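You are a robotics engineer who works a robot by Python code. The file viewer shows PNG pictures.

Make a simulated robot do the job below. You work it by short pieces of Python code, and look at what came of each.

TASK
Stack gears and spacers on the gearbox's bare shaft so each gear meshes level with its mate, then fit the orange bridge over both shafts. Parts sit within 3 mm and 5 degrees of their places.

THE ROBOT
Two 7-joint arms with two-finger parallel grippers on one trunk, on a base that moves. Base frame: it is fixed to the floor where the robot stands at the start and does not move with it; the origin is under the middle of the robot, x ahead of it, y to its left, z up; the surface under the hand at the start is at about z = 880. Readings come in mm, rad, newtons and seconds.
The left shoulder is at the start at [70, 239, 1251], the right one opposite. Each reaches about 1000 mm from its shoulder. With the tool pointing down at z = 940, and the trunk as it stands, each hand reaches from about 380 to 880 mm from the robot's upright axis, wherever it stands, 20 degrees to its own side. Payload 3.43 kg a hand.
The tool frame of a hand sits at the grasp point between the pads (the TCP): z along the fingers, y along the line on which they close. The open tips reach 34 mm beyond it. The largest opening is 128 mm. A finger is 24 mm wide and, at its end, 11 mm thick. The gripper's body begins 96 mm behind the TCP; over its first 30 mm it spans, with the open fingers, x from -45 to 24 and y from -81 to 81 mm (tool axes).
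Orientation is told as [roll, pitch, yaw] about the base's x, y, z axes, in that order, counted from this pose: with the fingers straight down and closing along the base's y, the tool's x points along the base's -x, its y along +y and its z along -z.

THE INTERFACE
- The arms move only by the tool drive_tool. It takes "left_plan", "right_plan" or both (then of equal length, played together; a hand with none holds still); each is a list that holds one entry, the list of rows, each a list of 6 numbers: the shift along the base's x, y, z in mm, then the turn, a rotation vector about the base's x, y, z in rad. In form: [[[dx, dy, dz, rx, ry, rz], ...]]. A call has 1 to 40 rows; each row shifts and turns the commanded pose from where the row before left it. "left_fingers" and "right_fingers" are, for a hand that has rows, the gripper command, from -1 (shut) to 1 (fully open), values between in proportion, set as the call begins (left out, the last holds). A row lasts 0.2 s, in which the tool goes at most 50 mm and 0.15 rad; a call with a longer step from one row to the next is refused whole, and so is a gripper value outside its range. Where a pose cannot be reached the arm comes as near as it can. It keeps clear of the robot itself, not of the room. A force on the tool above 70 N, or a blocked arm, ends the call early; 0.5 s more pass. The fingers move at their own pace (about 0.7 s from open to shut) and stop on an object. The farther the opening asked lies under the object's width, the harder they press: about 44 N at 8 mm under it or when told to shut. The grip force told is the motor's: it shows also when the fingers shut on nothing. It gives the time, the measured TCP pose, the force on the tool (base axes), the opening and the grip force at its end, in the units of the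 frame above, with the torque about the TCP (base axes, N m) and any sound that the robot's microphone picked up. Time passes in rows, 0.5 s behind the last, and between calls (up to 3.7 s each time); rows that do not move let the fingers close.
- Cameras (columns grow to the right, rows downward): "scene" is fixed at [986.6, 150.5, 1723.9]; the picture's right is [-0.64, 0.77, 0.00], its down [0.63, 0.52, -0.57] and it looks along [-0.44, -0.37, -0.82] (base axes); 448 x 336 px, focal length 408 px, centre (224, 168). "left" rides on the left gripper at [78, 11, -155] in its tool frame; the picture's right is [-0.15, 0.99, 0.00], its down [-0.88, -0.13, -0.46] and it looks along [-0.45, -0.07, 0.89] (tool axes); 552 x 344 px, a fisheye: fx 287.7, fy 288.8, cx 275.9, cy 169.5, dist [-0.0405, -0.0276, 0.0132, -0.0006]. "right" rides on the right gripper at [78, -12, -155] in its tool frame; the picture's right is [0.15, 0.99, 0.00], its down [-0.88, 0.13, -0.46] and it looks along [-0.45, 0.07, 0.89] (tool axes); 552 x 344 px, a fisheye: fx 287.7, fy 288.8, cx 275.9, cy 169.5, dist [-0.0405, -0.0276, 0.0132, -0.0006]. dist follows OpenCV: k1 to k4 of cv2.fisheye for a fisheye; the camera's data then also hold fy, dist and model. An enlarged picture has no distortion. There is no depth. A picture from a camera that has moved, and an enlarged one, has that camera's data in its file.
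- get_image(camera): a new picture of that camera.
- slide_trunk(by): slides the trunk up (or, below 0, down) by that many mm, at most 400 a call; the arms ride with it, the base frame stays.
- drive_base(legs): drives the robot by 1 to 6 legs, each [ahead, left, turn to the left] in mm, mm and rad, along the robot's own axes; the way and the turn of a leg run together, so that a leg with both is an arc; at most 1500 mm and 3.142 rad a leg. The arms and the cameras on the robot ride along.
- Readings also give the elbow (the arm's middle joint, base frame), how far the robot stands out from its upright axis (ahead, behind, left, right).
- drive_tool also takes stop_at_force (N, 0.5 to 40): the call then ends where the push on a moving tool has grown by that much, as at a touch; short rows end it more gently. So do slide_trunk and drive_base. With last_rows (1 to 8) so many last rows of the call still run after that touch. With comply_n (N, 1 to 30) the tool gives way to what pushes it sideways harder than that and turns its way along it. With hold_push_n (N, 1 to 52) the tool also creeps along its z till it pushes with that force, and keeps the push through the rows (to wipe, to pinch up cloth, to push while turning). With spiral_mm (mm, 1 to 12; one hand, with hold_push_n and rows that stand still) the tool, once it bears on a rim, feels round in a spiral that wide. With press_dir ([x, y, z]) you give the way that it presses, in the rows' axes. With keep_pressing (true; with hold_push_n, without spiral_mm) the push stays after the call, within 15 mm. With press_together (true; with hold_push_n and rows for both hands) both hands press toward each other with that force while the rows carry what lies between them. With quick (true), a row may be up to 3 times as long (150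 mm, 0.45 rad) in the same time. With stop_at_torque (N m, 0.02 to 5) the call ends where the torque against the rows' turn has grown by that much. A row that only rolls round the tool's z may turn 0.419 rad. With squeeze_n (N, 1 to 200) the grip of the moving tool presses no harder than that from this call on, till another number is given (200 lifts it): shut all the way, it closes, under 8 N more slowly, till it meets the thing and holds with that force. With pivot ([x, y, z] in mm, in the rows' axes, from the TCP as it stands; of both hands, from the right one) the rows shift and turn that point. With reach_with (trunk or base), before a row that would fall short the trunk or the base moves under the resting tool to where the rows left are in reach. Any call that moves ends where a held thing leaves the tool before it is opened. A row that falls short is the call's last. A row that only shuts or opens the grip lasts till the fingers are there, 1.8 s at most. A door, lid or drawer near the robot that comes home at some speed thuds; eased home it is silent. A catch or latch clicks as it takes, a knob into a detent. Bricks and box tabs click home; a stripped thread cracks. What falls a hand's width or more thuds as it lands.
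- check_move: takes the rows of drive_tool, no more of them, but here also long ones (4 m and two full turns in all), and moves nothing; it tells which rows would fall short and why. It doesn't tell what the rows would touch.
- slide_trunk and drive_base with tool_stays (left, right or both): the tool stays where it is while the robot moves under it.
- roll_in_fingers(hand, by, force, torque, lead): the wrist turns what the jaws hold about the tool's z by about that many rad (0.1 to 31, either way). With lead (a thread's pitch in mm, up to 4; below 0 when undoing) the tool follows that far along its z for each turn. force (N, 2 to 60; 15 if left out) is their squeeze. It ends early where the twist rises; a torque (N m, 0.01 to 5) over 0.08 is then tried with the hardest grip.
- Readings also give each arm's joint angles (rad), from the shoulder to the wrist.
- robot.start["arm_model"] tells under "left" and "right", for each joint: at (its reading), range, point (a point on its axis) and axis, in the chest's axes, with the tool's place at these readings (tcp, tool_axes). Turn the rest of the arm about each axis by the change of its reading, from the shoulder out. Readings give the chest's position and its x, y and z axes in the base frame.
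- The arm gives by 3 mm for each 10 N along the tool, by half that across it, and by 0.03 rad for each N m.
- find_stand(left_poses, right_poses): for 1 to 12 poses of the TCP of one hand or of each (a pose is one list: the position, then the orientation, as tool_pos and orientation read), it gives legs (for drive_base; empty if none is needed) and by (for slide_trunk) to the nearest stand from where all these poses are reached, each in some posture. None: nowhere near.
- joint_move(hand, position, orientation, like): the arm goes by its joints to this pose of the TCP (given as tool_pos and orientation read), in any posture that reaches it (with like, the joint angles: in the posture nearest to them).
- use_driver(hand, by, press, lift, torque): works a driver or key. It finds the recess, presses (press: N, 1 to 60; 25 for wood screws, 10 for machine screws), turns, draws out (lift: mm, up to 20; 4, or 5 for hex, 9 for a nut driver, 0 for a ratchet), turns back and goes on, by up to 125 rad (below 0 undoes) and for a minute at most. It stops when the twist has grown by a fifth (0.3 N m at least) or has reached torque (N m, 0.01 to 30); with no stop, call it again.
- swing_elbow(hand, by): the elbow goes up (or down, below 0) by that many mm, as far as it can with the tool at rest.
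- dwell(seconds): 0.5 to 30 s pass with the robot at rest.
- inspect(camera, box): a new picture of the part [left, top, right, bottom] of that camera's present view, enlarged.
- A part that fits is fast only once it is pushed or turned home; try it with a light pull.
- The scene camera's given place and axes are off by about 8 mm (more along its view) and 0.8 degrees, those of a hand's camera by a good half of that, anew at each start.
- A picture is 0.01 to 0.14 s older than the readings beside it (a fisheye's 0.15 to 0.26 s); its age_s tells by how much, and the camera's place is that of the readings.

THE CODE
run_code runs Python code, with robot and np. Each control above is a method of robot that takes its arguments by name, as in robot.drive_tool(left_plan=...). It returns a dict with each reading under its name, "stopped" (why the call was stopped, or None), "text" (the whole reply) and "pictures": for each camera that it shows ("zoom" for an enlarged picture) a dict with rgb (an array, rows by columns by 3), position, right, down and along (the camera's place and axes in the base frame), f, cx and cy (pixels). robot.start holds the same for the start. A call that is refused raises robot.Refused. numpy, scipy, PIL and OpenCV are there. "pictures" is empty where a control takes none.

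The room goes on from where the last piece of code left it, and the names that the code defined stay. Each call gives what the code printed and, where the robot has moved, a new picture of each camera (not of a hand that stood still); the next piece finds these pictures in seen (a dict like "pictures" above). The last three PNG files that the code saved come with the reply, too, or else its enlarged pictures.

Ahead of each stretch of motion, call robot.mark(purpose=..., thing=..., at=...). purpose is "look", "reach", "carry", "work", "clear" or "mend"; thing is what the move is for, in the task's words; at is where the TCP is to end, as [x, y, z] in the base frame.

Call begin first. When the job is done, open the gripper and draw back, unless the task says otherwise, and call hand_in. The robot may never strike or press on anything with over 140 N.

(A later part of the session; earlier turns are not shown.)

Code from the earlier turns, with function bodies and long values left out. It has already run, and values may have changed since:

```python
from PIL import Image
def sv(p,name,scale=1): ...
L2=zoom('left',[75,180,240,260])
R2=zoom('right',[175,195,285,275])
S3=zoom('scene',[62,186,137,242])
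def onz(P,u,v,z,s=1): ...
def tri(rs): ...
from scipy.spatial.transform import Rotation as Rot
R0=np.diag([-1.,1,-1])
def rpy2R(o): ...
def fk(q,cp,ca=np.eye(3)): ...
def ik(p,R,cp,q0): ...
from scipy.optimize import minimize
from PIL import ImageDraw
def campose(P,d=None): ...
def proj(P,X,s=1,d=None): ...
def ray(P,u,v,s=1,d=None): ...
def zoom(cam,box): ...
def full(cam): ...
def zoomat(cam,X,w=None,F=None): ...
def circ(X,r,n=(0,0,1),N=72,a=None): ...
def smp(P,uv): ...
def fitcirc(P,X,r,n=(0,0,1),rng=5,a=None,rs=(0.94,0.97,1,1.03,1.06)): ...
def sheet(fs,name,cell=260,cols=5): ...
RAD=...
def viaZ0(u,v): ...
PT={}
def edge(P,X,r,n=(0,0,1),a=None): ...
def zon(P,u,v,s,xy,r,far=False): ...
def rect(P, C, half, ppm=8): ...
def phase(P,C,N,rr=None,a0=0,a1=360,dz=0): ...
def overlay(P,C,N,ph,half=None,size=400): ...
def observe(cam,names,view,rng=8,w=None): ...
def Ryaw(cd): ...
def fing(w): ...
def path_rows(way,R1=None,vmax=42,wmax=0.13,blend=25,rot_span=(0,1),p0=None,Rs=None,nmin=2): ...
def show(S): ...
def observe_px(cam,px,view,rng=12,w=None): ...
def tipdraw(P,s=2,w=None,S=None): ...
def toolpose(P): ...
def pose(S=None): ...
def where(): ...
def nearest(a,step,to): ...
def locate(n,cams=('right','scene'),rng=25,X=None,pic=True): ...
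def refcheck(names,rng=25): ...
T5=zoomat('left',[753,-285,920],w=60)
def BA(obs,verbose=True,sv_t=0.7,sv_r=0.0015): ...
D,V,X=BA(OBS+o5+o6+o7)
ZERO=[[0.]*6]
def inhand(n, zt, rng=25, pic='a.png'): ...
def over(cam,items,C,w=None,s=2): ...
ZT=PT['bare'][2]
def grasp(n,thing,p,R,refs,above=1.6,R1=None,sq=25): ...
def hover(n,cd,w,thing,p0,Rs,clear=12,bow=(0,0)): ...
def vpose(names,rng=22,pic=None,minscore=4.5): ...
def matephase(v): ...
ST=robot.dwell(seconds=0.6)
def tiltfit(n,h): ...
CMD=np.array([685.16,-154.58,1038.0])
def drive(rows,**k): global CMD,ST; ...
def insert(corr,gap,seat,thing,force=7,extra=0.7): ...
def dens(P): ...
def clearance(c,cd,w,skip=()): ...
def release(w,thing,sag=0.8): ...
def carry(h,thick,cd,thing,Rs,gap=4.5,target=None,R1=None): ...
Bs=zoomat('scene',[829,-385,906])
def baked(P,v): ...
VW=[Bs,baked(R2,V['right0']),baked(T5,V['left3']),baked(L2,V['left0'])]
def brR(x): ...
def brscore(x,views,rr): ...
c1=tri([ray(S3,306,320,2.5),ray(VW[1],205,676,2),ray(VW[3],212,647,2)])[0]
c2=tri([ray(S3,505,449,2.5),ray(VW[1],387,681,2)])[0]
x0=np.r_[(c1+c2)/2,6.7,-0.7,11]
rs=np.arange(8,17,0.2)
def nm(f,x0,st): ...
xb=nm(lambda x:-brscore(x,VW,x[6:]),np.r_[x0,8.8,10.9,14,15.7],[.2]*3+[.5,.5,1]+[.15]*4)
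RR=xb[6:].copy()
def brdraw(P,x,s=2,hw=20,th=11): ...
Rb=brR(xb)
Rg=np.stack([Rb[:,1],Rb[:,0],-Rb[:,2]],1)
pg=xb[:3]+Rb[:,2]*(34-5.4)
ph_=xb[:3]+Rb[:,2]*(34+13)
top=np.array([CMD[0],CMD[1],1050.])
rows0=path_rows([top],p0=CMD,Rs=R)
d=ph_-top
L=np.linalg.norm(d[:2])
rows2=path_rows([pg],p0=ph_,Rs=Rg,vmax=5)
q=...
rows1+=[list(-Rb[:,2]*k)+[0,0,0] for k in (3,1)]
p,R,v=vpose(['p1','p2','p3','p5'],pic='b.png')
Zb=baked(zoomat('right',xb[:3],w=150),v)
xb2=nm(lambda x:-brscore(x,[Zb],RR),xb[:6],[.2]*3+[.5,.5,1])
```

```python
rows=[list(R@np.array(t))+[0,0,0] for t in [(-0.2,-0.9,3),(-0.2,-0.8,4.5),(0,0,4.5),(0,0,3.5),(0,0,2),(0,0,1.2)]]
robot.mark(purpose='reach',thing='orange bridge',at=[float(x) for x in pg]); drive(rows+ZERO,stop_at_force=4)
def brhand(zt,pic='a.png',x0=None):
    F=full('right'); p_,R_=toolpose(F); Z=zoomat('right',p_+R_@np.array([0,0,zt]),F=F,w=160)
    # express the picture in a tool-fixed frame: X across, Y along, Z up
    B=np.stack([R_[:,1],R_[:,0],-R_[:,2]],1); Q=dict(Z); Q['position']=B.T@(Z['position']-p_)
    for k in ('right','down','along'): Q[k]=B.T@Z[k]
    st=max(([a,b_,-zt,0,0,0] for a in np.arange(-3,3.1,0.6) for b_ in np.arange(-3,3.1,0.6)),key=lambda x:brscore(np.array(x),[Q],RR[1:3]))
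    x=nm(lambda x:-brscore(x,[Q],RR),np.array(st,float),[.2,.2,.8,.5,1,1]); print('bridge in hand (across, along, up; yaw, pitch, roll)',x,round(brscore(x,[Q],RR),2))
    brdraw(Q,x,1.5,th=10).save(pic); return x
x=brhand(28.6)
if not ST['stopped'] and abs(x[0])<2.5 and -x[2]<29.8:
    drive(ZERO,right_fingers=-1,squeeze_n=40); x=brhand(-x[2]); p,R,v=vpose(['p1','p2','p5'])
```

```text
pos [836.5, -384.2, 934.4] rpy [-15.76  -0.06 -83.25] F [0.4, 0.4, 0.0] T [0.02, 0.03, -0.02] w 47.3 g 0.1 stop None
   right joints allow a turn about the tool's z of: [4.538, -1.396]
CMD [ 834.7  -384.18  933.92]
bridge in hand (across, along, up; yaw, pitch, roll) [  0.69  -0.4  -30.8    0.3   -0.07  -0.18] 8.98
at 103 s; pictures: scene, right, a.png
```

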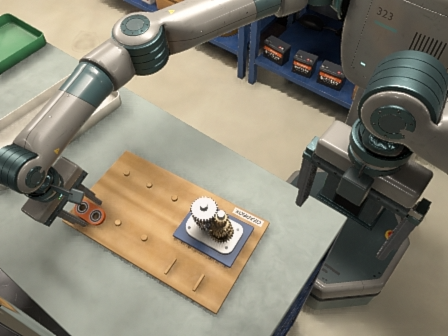

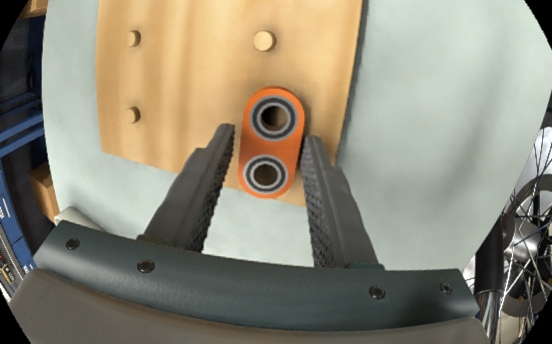

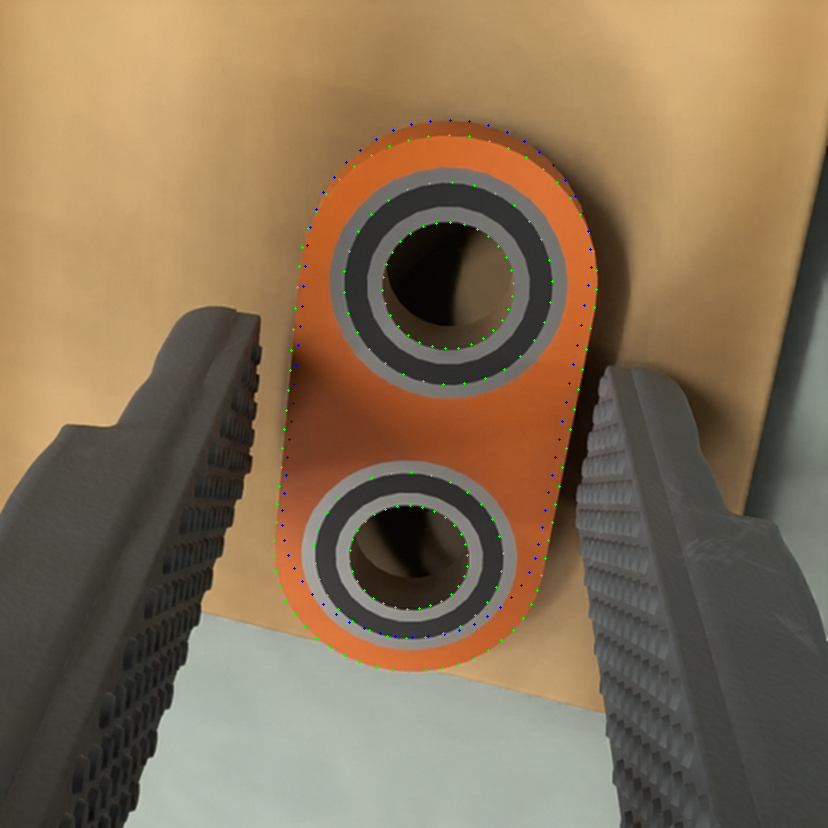

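```python
rows=[list(R@np.array(t))+[0,0,0] for t in [(0,0.1,1.3),(0,0.1,1.0)]]
drive(rows+ZERO*2,stop_at_force=4)
x=brhand(28.6)
if abs(x[0])<2.5 and -x[2]<29.6:
    drive(ZERO,right_fingers=-1,squeeze_n=40); x=brhand(-x[2]); p,R,v=vpose(['p1','p2','p5'])
```

```text
pos [836.3, -384.1, 934.1] rpy [-15.53   0.06 -83.14] F [0.1, -0.4, 2.5] T [0.01, -0.07, 0.01] w 47.5 g 0.1 stop stopped in row 4 (right hand): the force on the tool changed by as much as was asked; the commanded pose now lies on the row's line, as far along as the tool got
   right_mean force: [2.18, 0.62, 3.62]
   right joints allow a turn about the tool's z of: [4.363, -1.396]
   stopped in row 4 (right hand): the force on the tool changed by as much as was asked; the commanded pose now lies on the row's line, as far along as the tool got
CMD [ 834.27 -384.23  934.1 ]
bridge in hand (across, along, up; yaw, pitch, roll) [  0.16  -0.91 -29.2    0.3   -0.08   0.  ] 9.37
pos [836.3, -383.9, 934.2] rpy [-15.58  -0.06 -83.14] F [1.4, 1.0, 1.1] T [0.0, -0.01, -0.02] w 38.9 g 44.0 stop None
   right_mean force: [0.99, -0.33, 1.3]
   right joints allow a turn about the tool's z of: [4.363, -1.396]
CMD [ 834.27 -384.23  934.1 ]
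bridge in hand (across, along, up; yaw, pitch, roll) [ -0.02  -0.96 -29.31   0.31  -0.06  -0.07] 8.72
vision [ 836.08 -382.49  934.37] [-15.56   0.   -83.11] tip [ 827.03 -383.58  901.61] used ['p1', 'p2', 'p5'] maxres 0.05
at 105 s; pictures: scene, right, a.png
```

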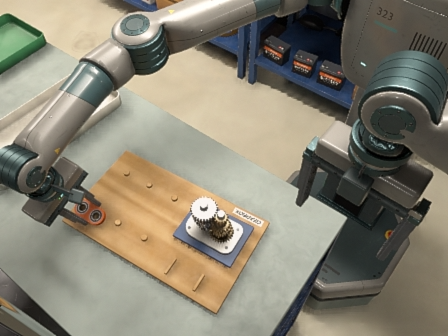

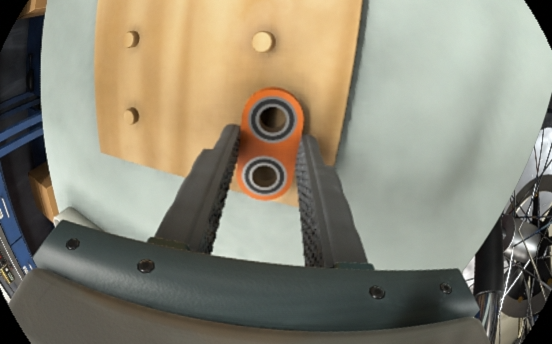

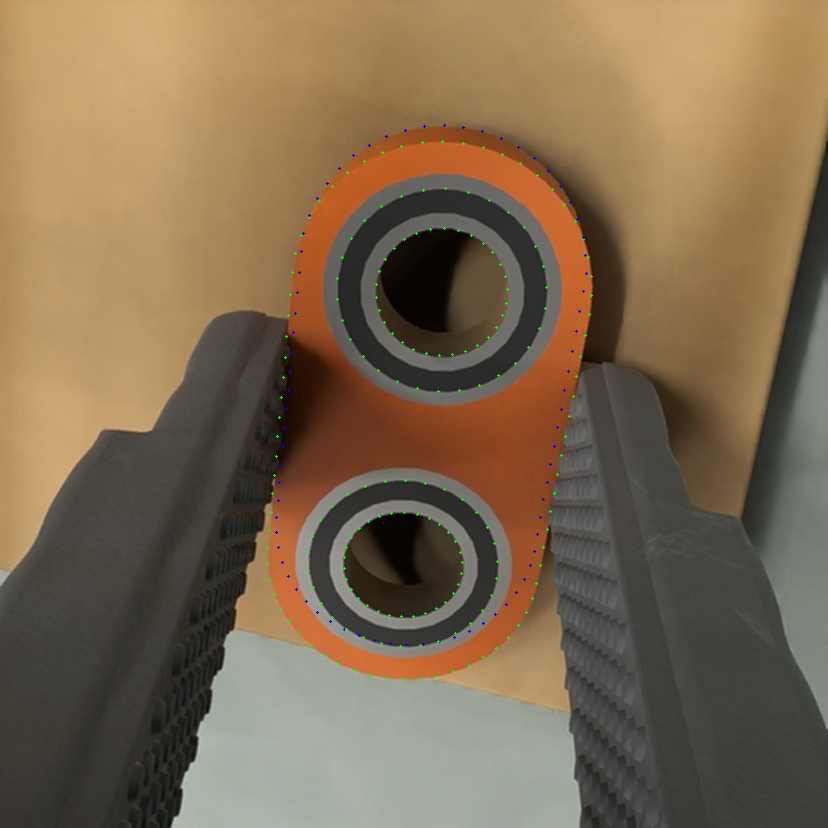

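```python
CMD=np.array([834.5,-384.2,933.3])
mid=(PT['bare']+PT['mate'])/2; sd=np.degrees(np.arctan2(*(PT['mate']-PT['bare'])[1::-1]))-90; print(mid,sd)
h=np.array([x[1],x[0],-x[2]]); R1=Ryaw(sd-x[3])
p0=CMD.copy(); tg=mid+[0,0,5.5]-R1@(h+[0,0,10]); zc=tg[2]+24; d=p0[:2]-tg[:2]; L=np.linalg.norm(d)
rows=path_rows([p0+[-3,0,45],np.r_[tg[:2]+d*125/L,zc],[tg[0],tg[1],zc],tg+[0,0,6]],R1,vmax=32,blend=35,p0=p0,Rs=R,rot_span=(0.07,0.7))
rows+=[[0,0,-3.5,0,0,0],[0,0,-1.7,0,0,0],[0,0,-0.8,0,0,0]]
t=robot.check_move(right_plan=[rows])['text']; print(t,len(rows)); assert 'every row is in reach' in t
robot.mark(purpose='carry',thing='orange bridge',at=[float(a) for a in tg]); drive(rows+ZERO*2)
def brerr():
    p,R,v=vpose(['b2','b4','p2','p3','p5','p6'],pic='b.png'); x=brhand(29.3)
    B=np.stack([R[:,1],R[:,0],-R[:,2]],1); Rw=B@brR(x); c=p+B@x[:3]
    e=[c+s*21*Rw[:,1]-10*Rw[:,2]-PT[n] for s,n in ((-1,'bare'),(1,'mate'))]; print('hole bottoms - shaft tops',e); return p,R,x,e,c,Rw
p,R,x,e,c,Rw=brerr()
over('scene',[(c+s*21*Rw[:,1],14) for s in (-1,1)]+[(PT['bare'],7),(PT['mate'],7)],c,s=2.5).save('c.png')
```

```text
[ 681.64 -131.91 1001.02] 8.972931469412146
every row is in reach 17
pos [682.7, -131.5, 1046.8] rpy [  0.17  -0.06 -81.47] F [1.2, 0.7, -0.9] T [0.02, -0.01, 0.01] w 38.9 g 44.1 stop None
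   right_mean force: [-0.12, -0.36, -1.27]
   right joints allow a turn about the tool's z of: [3.491, -2.443]
CMD [ 681.51 -130.96 1045.82]
vision [ 682.27 -129.71 1048.15] [  0.2    0.09 -81.46] tip [ 682.38 -129.64 1014.15] used ['b2', 'b4', 'p2', 'p3'] maxres 0.16
bridge in hand (across, along, up; yaw, pitch, roll) [ -0.03  -0.92 -29.24   0.29  -0.06  -0.12] 9.79
hole bottoms - shaft tops [array([0.84, 1.36, 7.9 ]), array([0.94, 1.37, 7.88])]
at 110 s; pictures: scene, right, b.png, a.png, c.png
```

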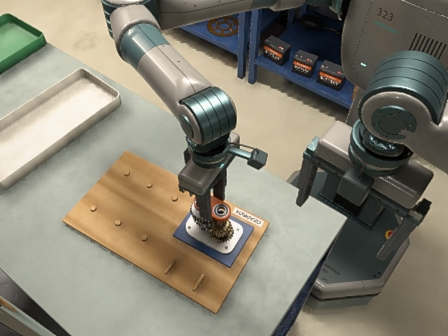

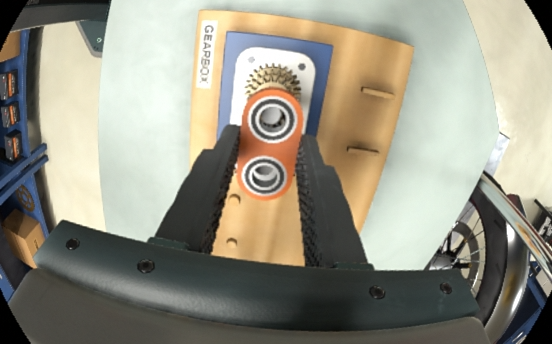

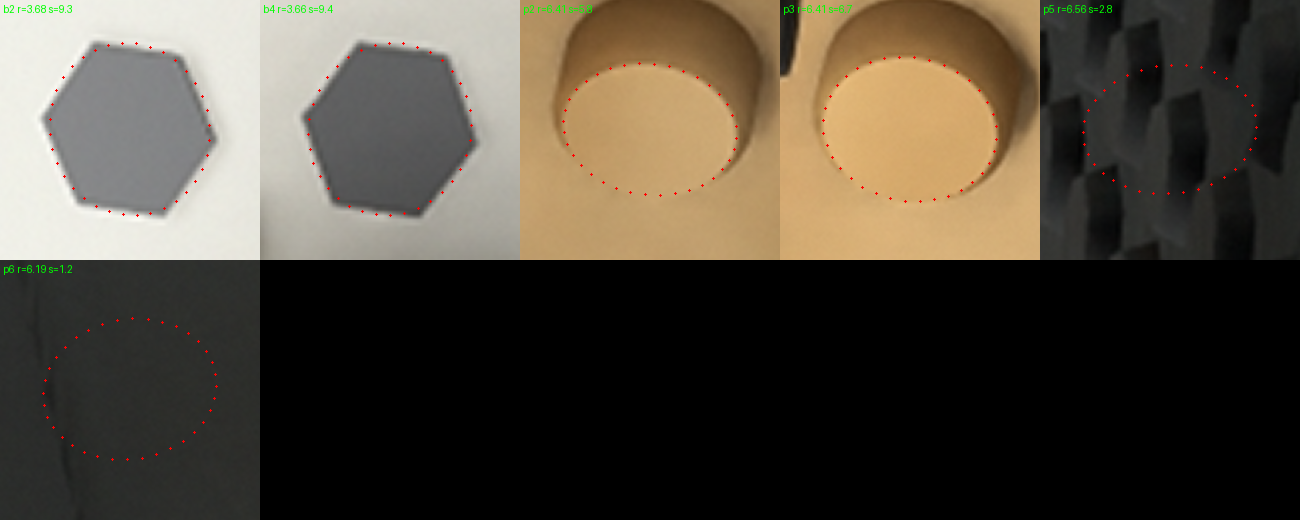

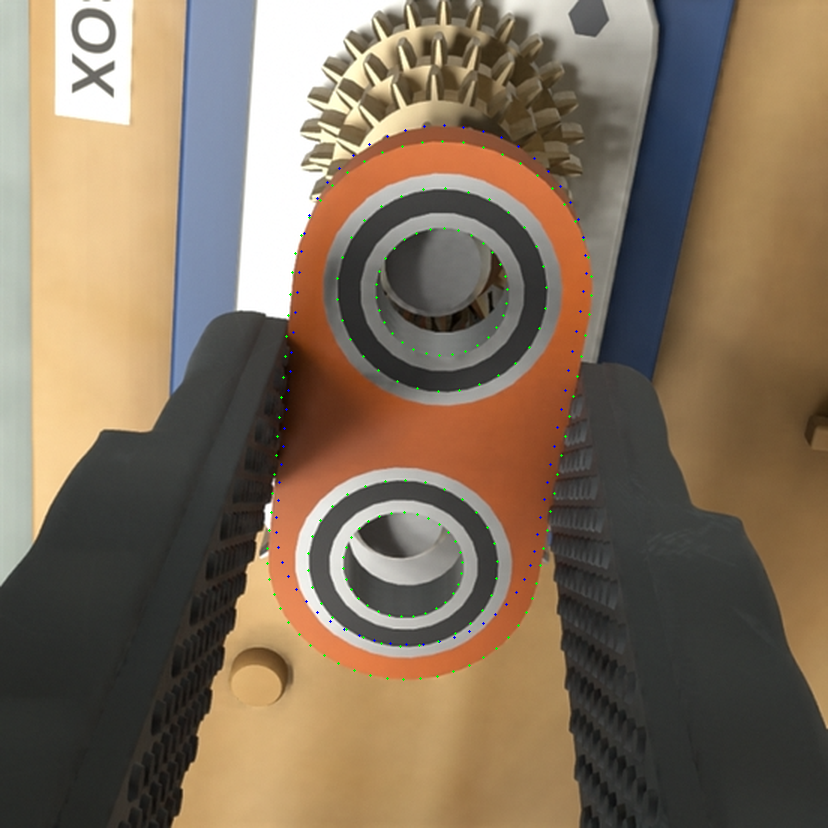

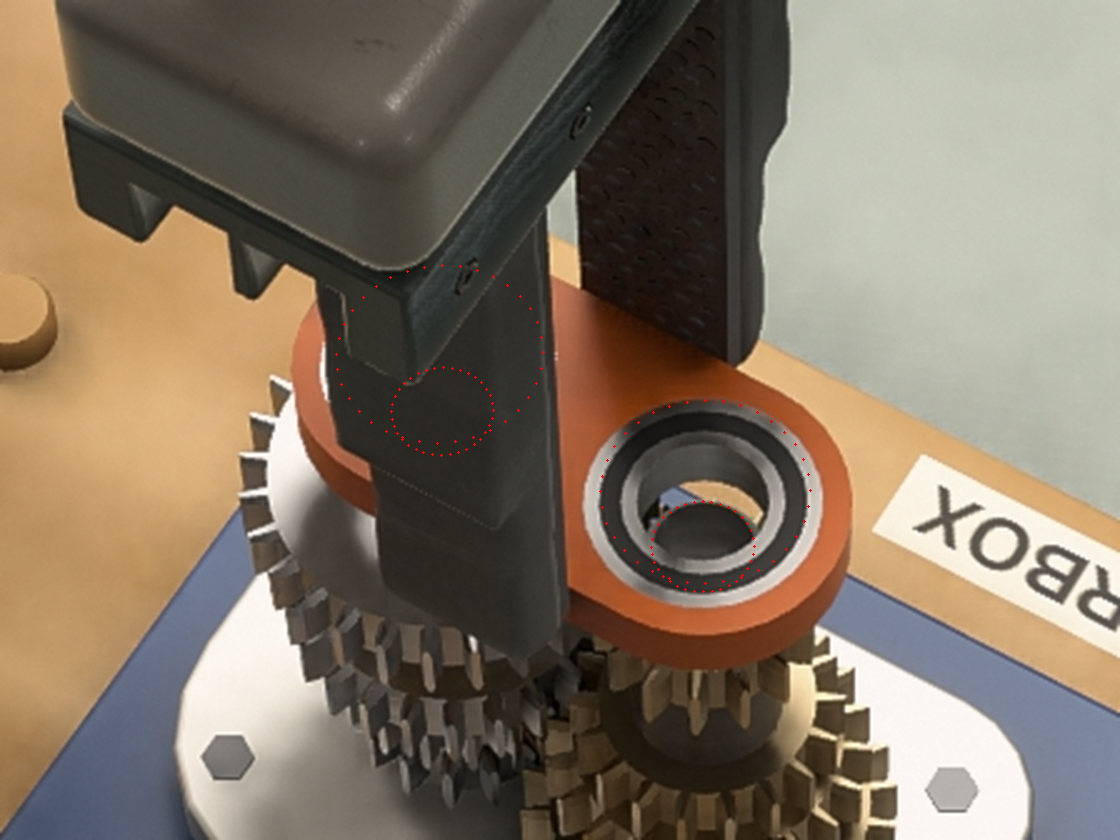

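```python
insert((-0.6,-0.9),7.2,ZT-14.8,'orange bridge',extra=1.5,force=9)
p,R,x,e,c,Rw=brerr()
over('scene',[(c+s*21*Rw[:,1],14) for s in (-1,1)]+[(PT['bare'],7),(PT['mate'],7)],c,s=2.5).save('c.png')
```

```text
seat tcp [ 680.91 -131.86 1023.82]
pos [681.3, -131.7, 1025.6] rpy [ -0.17   0.17 -81.25] F [-3.3, 0.2, 4.5] T [0.04, 0.1, 0.04] w 38.9 g 43.3 stop None
   right_mean force: [-3.27, 0.43, 3.49]
   right joints allow a turn about the tool's z of: [3.316, -2.443]
CMD [ 680.91 -131.86 1022.32]
vision [ 681.76 -131.25 1026.39] [  0.07   0.13 -81.33] tip [ 681.79 -131.17  992.39] used ['b2', 'b4', 'p2', 'p3'] maxres 0.1
bridge in hand (across, along, up; yaw, pitch, roll) [ -0.02  -0.91 -29.26   0.27  -0.08  -0.17] 9.74
hole bottoms - shaft tops [array([  0.29,  -0.16, -13.89]), array([  0.31,  -0.15, -13.89])]
at 112 s; pictures: scene, right, b.png, a.png, c.png
```

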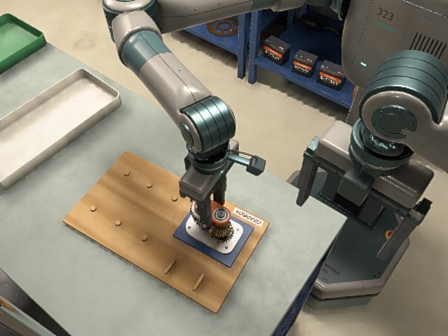

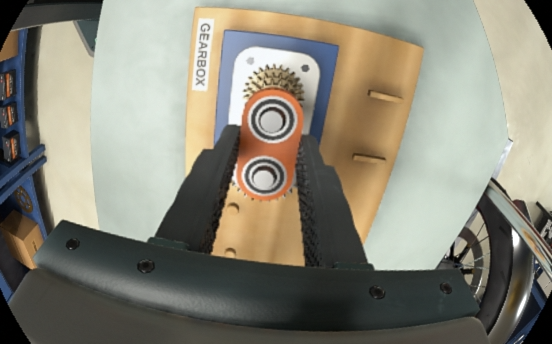

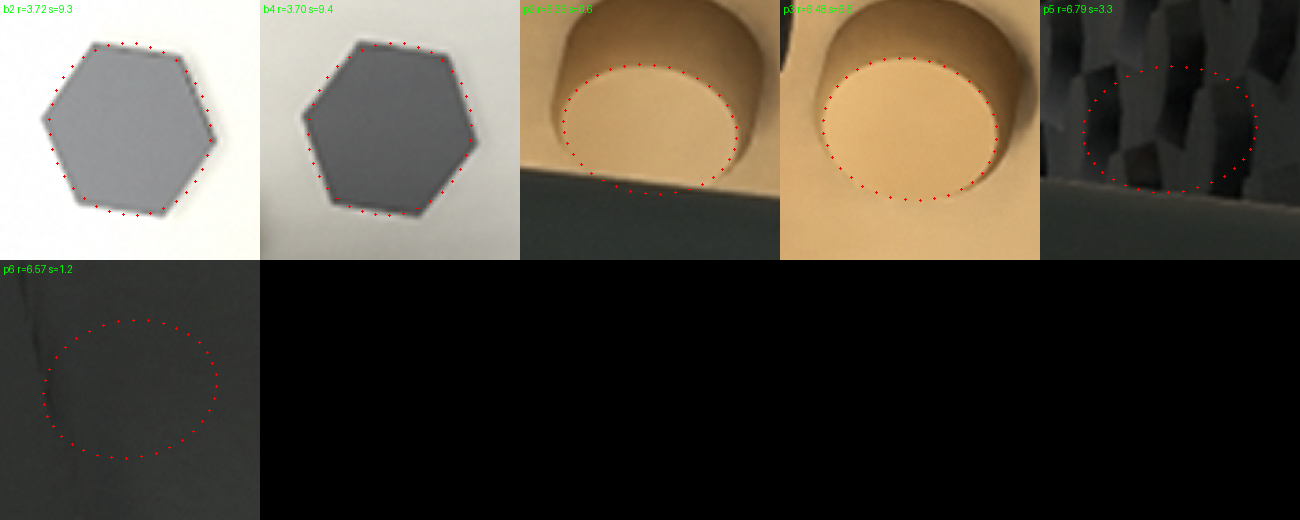

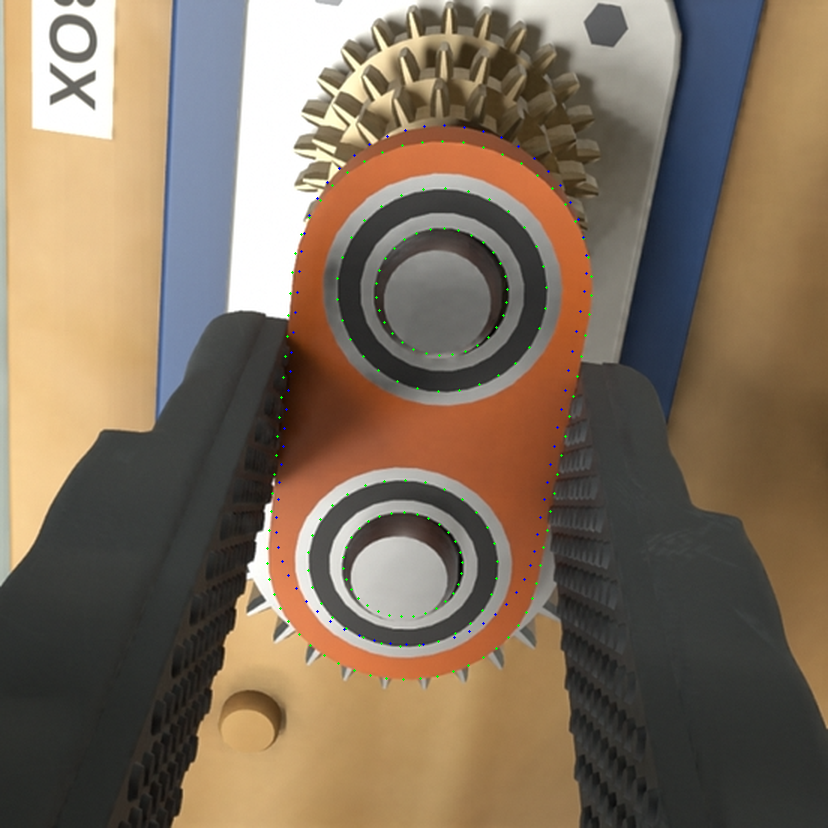

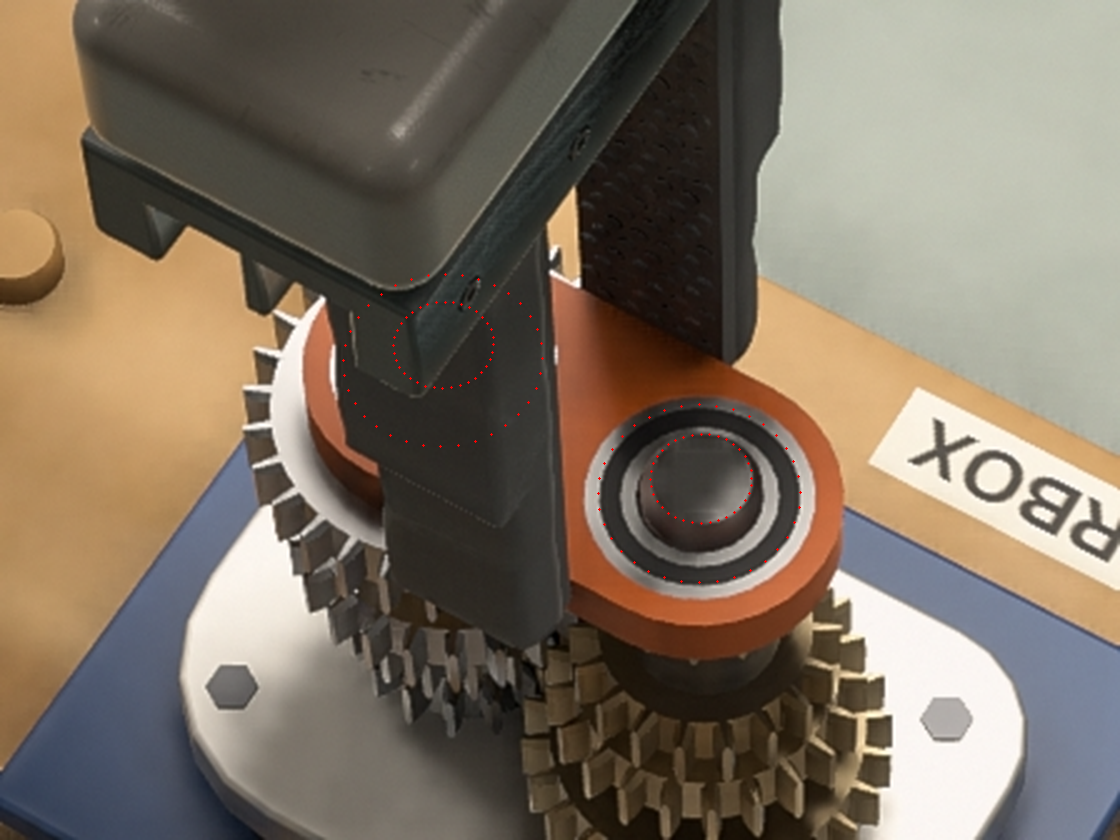

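```python
end=np.array([665,-225,1160.])
rows=path_rows([CMD+[0,0,65],end],p0=CMD+[0,0,0.8],vmax=34,blend=35)
robot.mark(purpose='clear',thing='orange bridge',at=[float(a) for a in end]); drive([[0,0,0.8,0,0,0]]+ZERO*2+rows+ZERO,right_fingers=fing(80))
Sf=zoomat('scene',mid-[0,0,35])
p,R,v=vpose(['b1','b3','p2','p3','p5','p6','p1'])
Rf=baked(zoomat('right',mid-[0,0,15],w=120),v)
xf=nm(lambda x:-brscore(x,[Sf,Rf],RR[1:]),np.r_[mid-[0,0,4.5],sd,0,0],[.2,.2,.5,.5,1,1]); print('bridge top centre - shaft tops',xf[:3]-mid,xf[3:]-[sd,0,0],brscore(xf,[Sf,Rf],RR[1:]))
sv(Sf,'a.png',2.5); sv(Rf,'b.png',1.5); sv(zoomat('left',mid-[0,0,35],w=70),'c.png',2)
for n in ('b2','b3','b4','p1','p3','p6'):
    Z=zoomat('scene',PT[n]); f=fitcirc(Z,PT[n],RAD[n],rng=6); print(n,onz(Z,*f['uv'],PT[n][2])-PT[n])
```

```text
pos [669.1, -226.7, 1162.8] rpy [ -0.17   0.23 -81.25] F [0.1, -1.1, 0.0] T [0.06, -0.02, 0.01] w 80.0 g 0.1 stop None
   right joints allow a turn about the tool's z of: [3.665, -2.443]
CMD [ 665. -225. 1160.]
vision [ 668.12 -223.77 1161.28] [ -0.06   0.23 -81.3 ] tip [ 668.06 -223.64 1127.28] used ['b1', 'b3', 'p2', 'p3', 'p6', 'p1'] maxres 7.4
bridge top centre - shaft tops [ 0.33 -0.35 -4.72] [0.1  0.85 0.1 ] 12.14312070790343
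b2 [0.1  0.06 0.  ]
b3 [0.03 0.1  0.  ]
b4 [0.05 0.06 0.  ]
p1 [-0.  -0.1  0. ]
p3 [0.09 0.08 0.  ]
p6 [ 0.03 -0.09  0.  ]
at 116 s; pictures: scene, right, a.png, b.png, c.png
```

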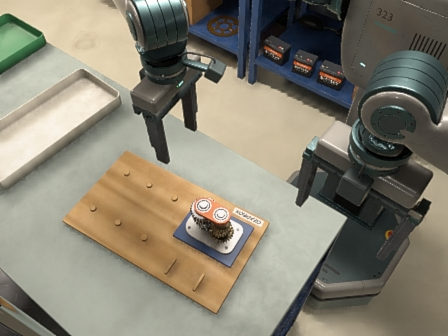

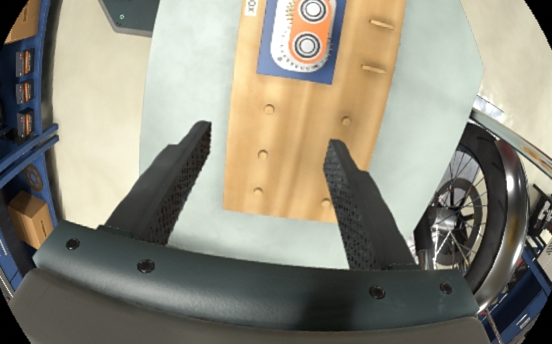

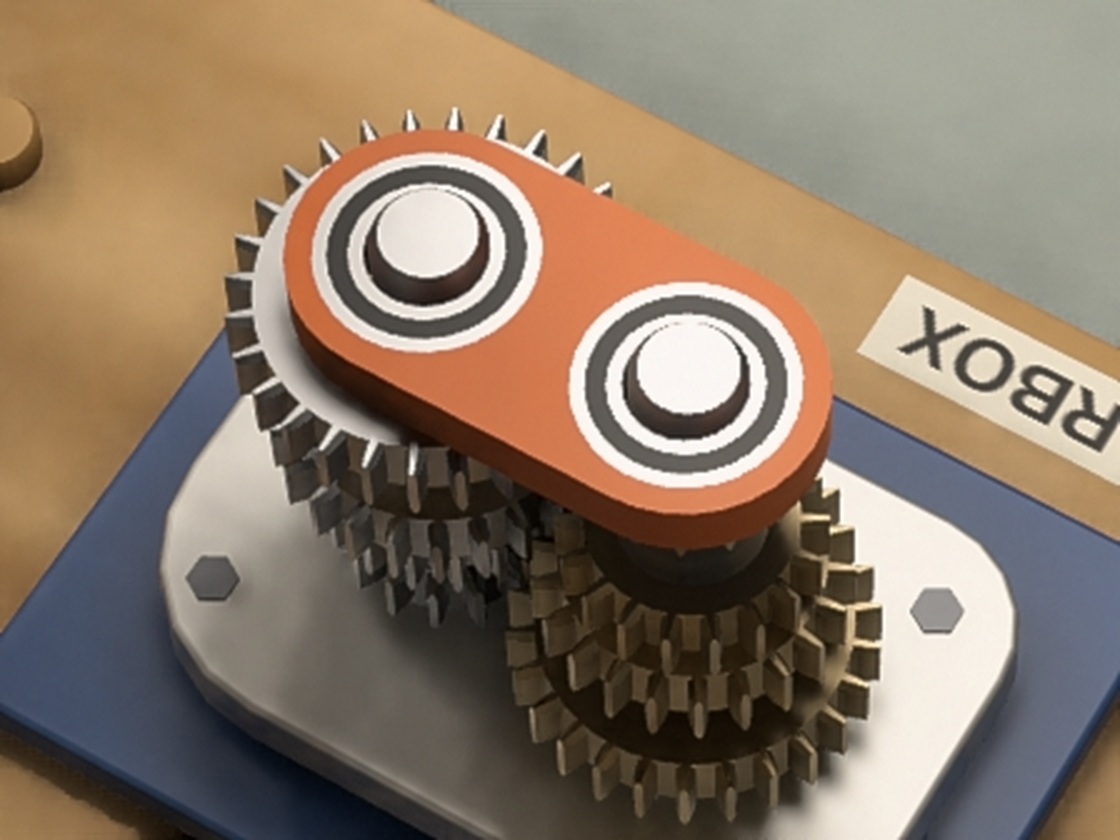

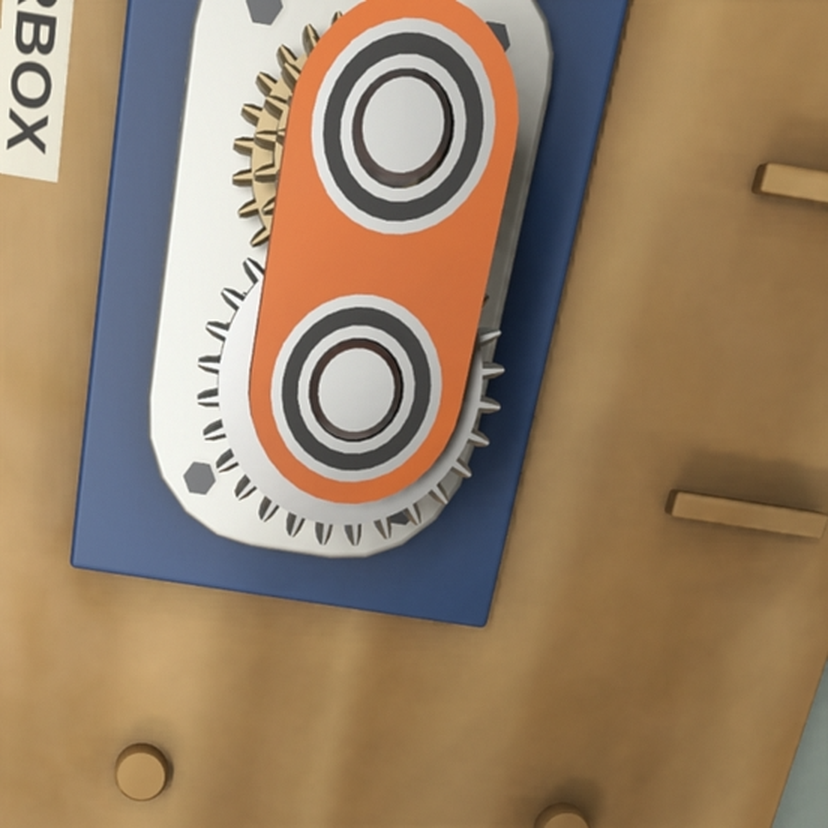

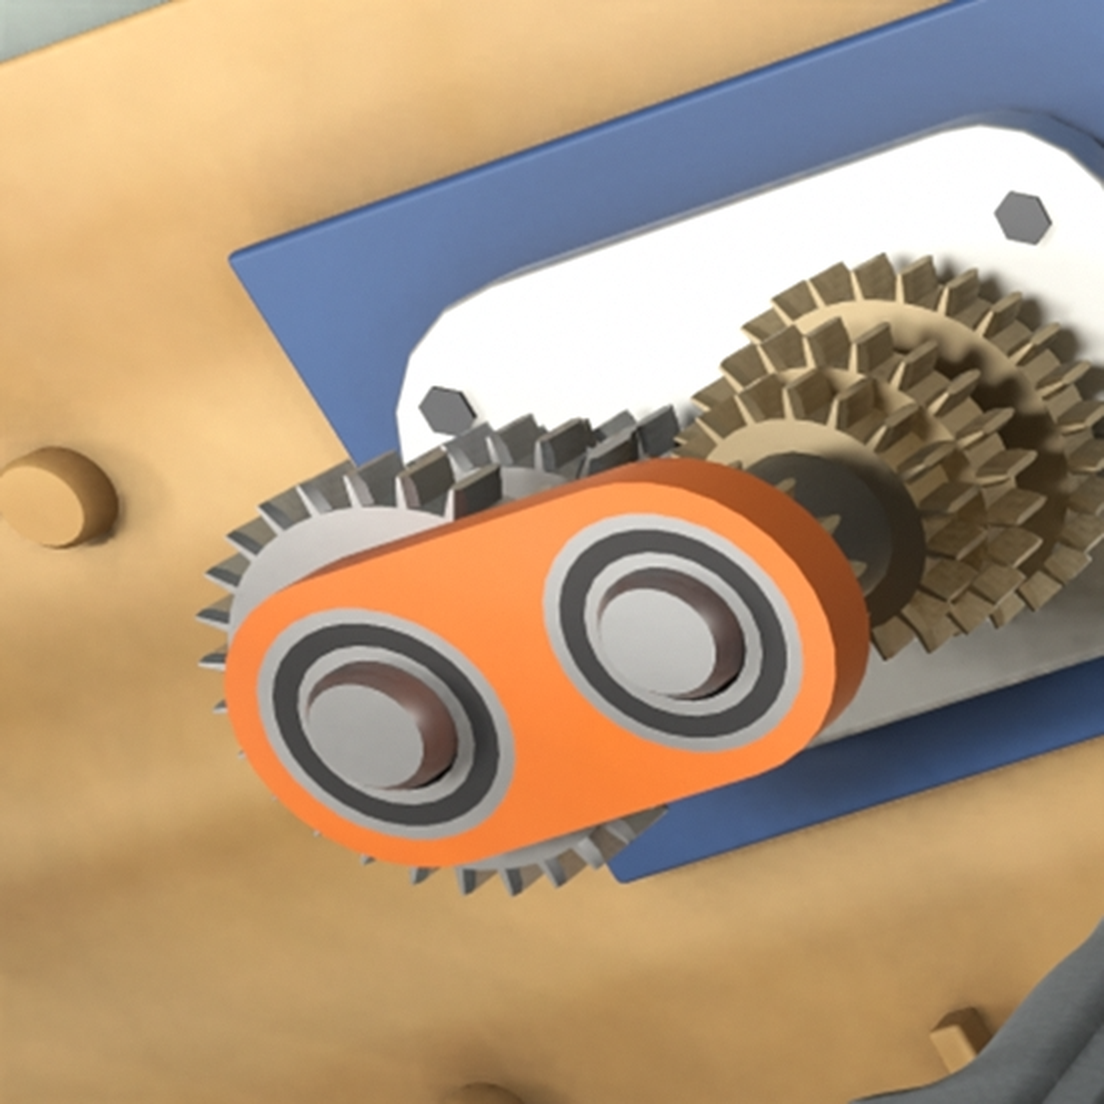

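Request:
hand_in()

```text
Handed in.
```

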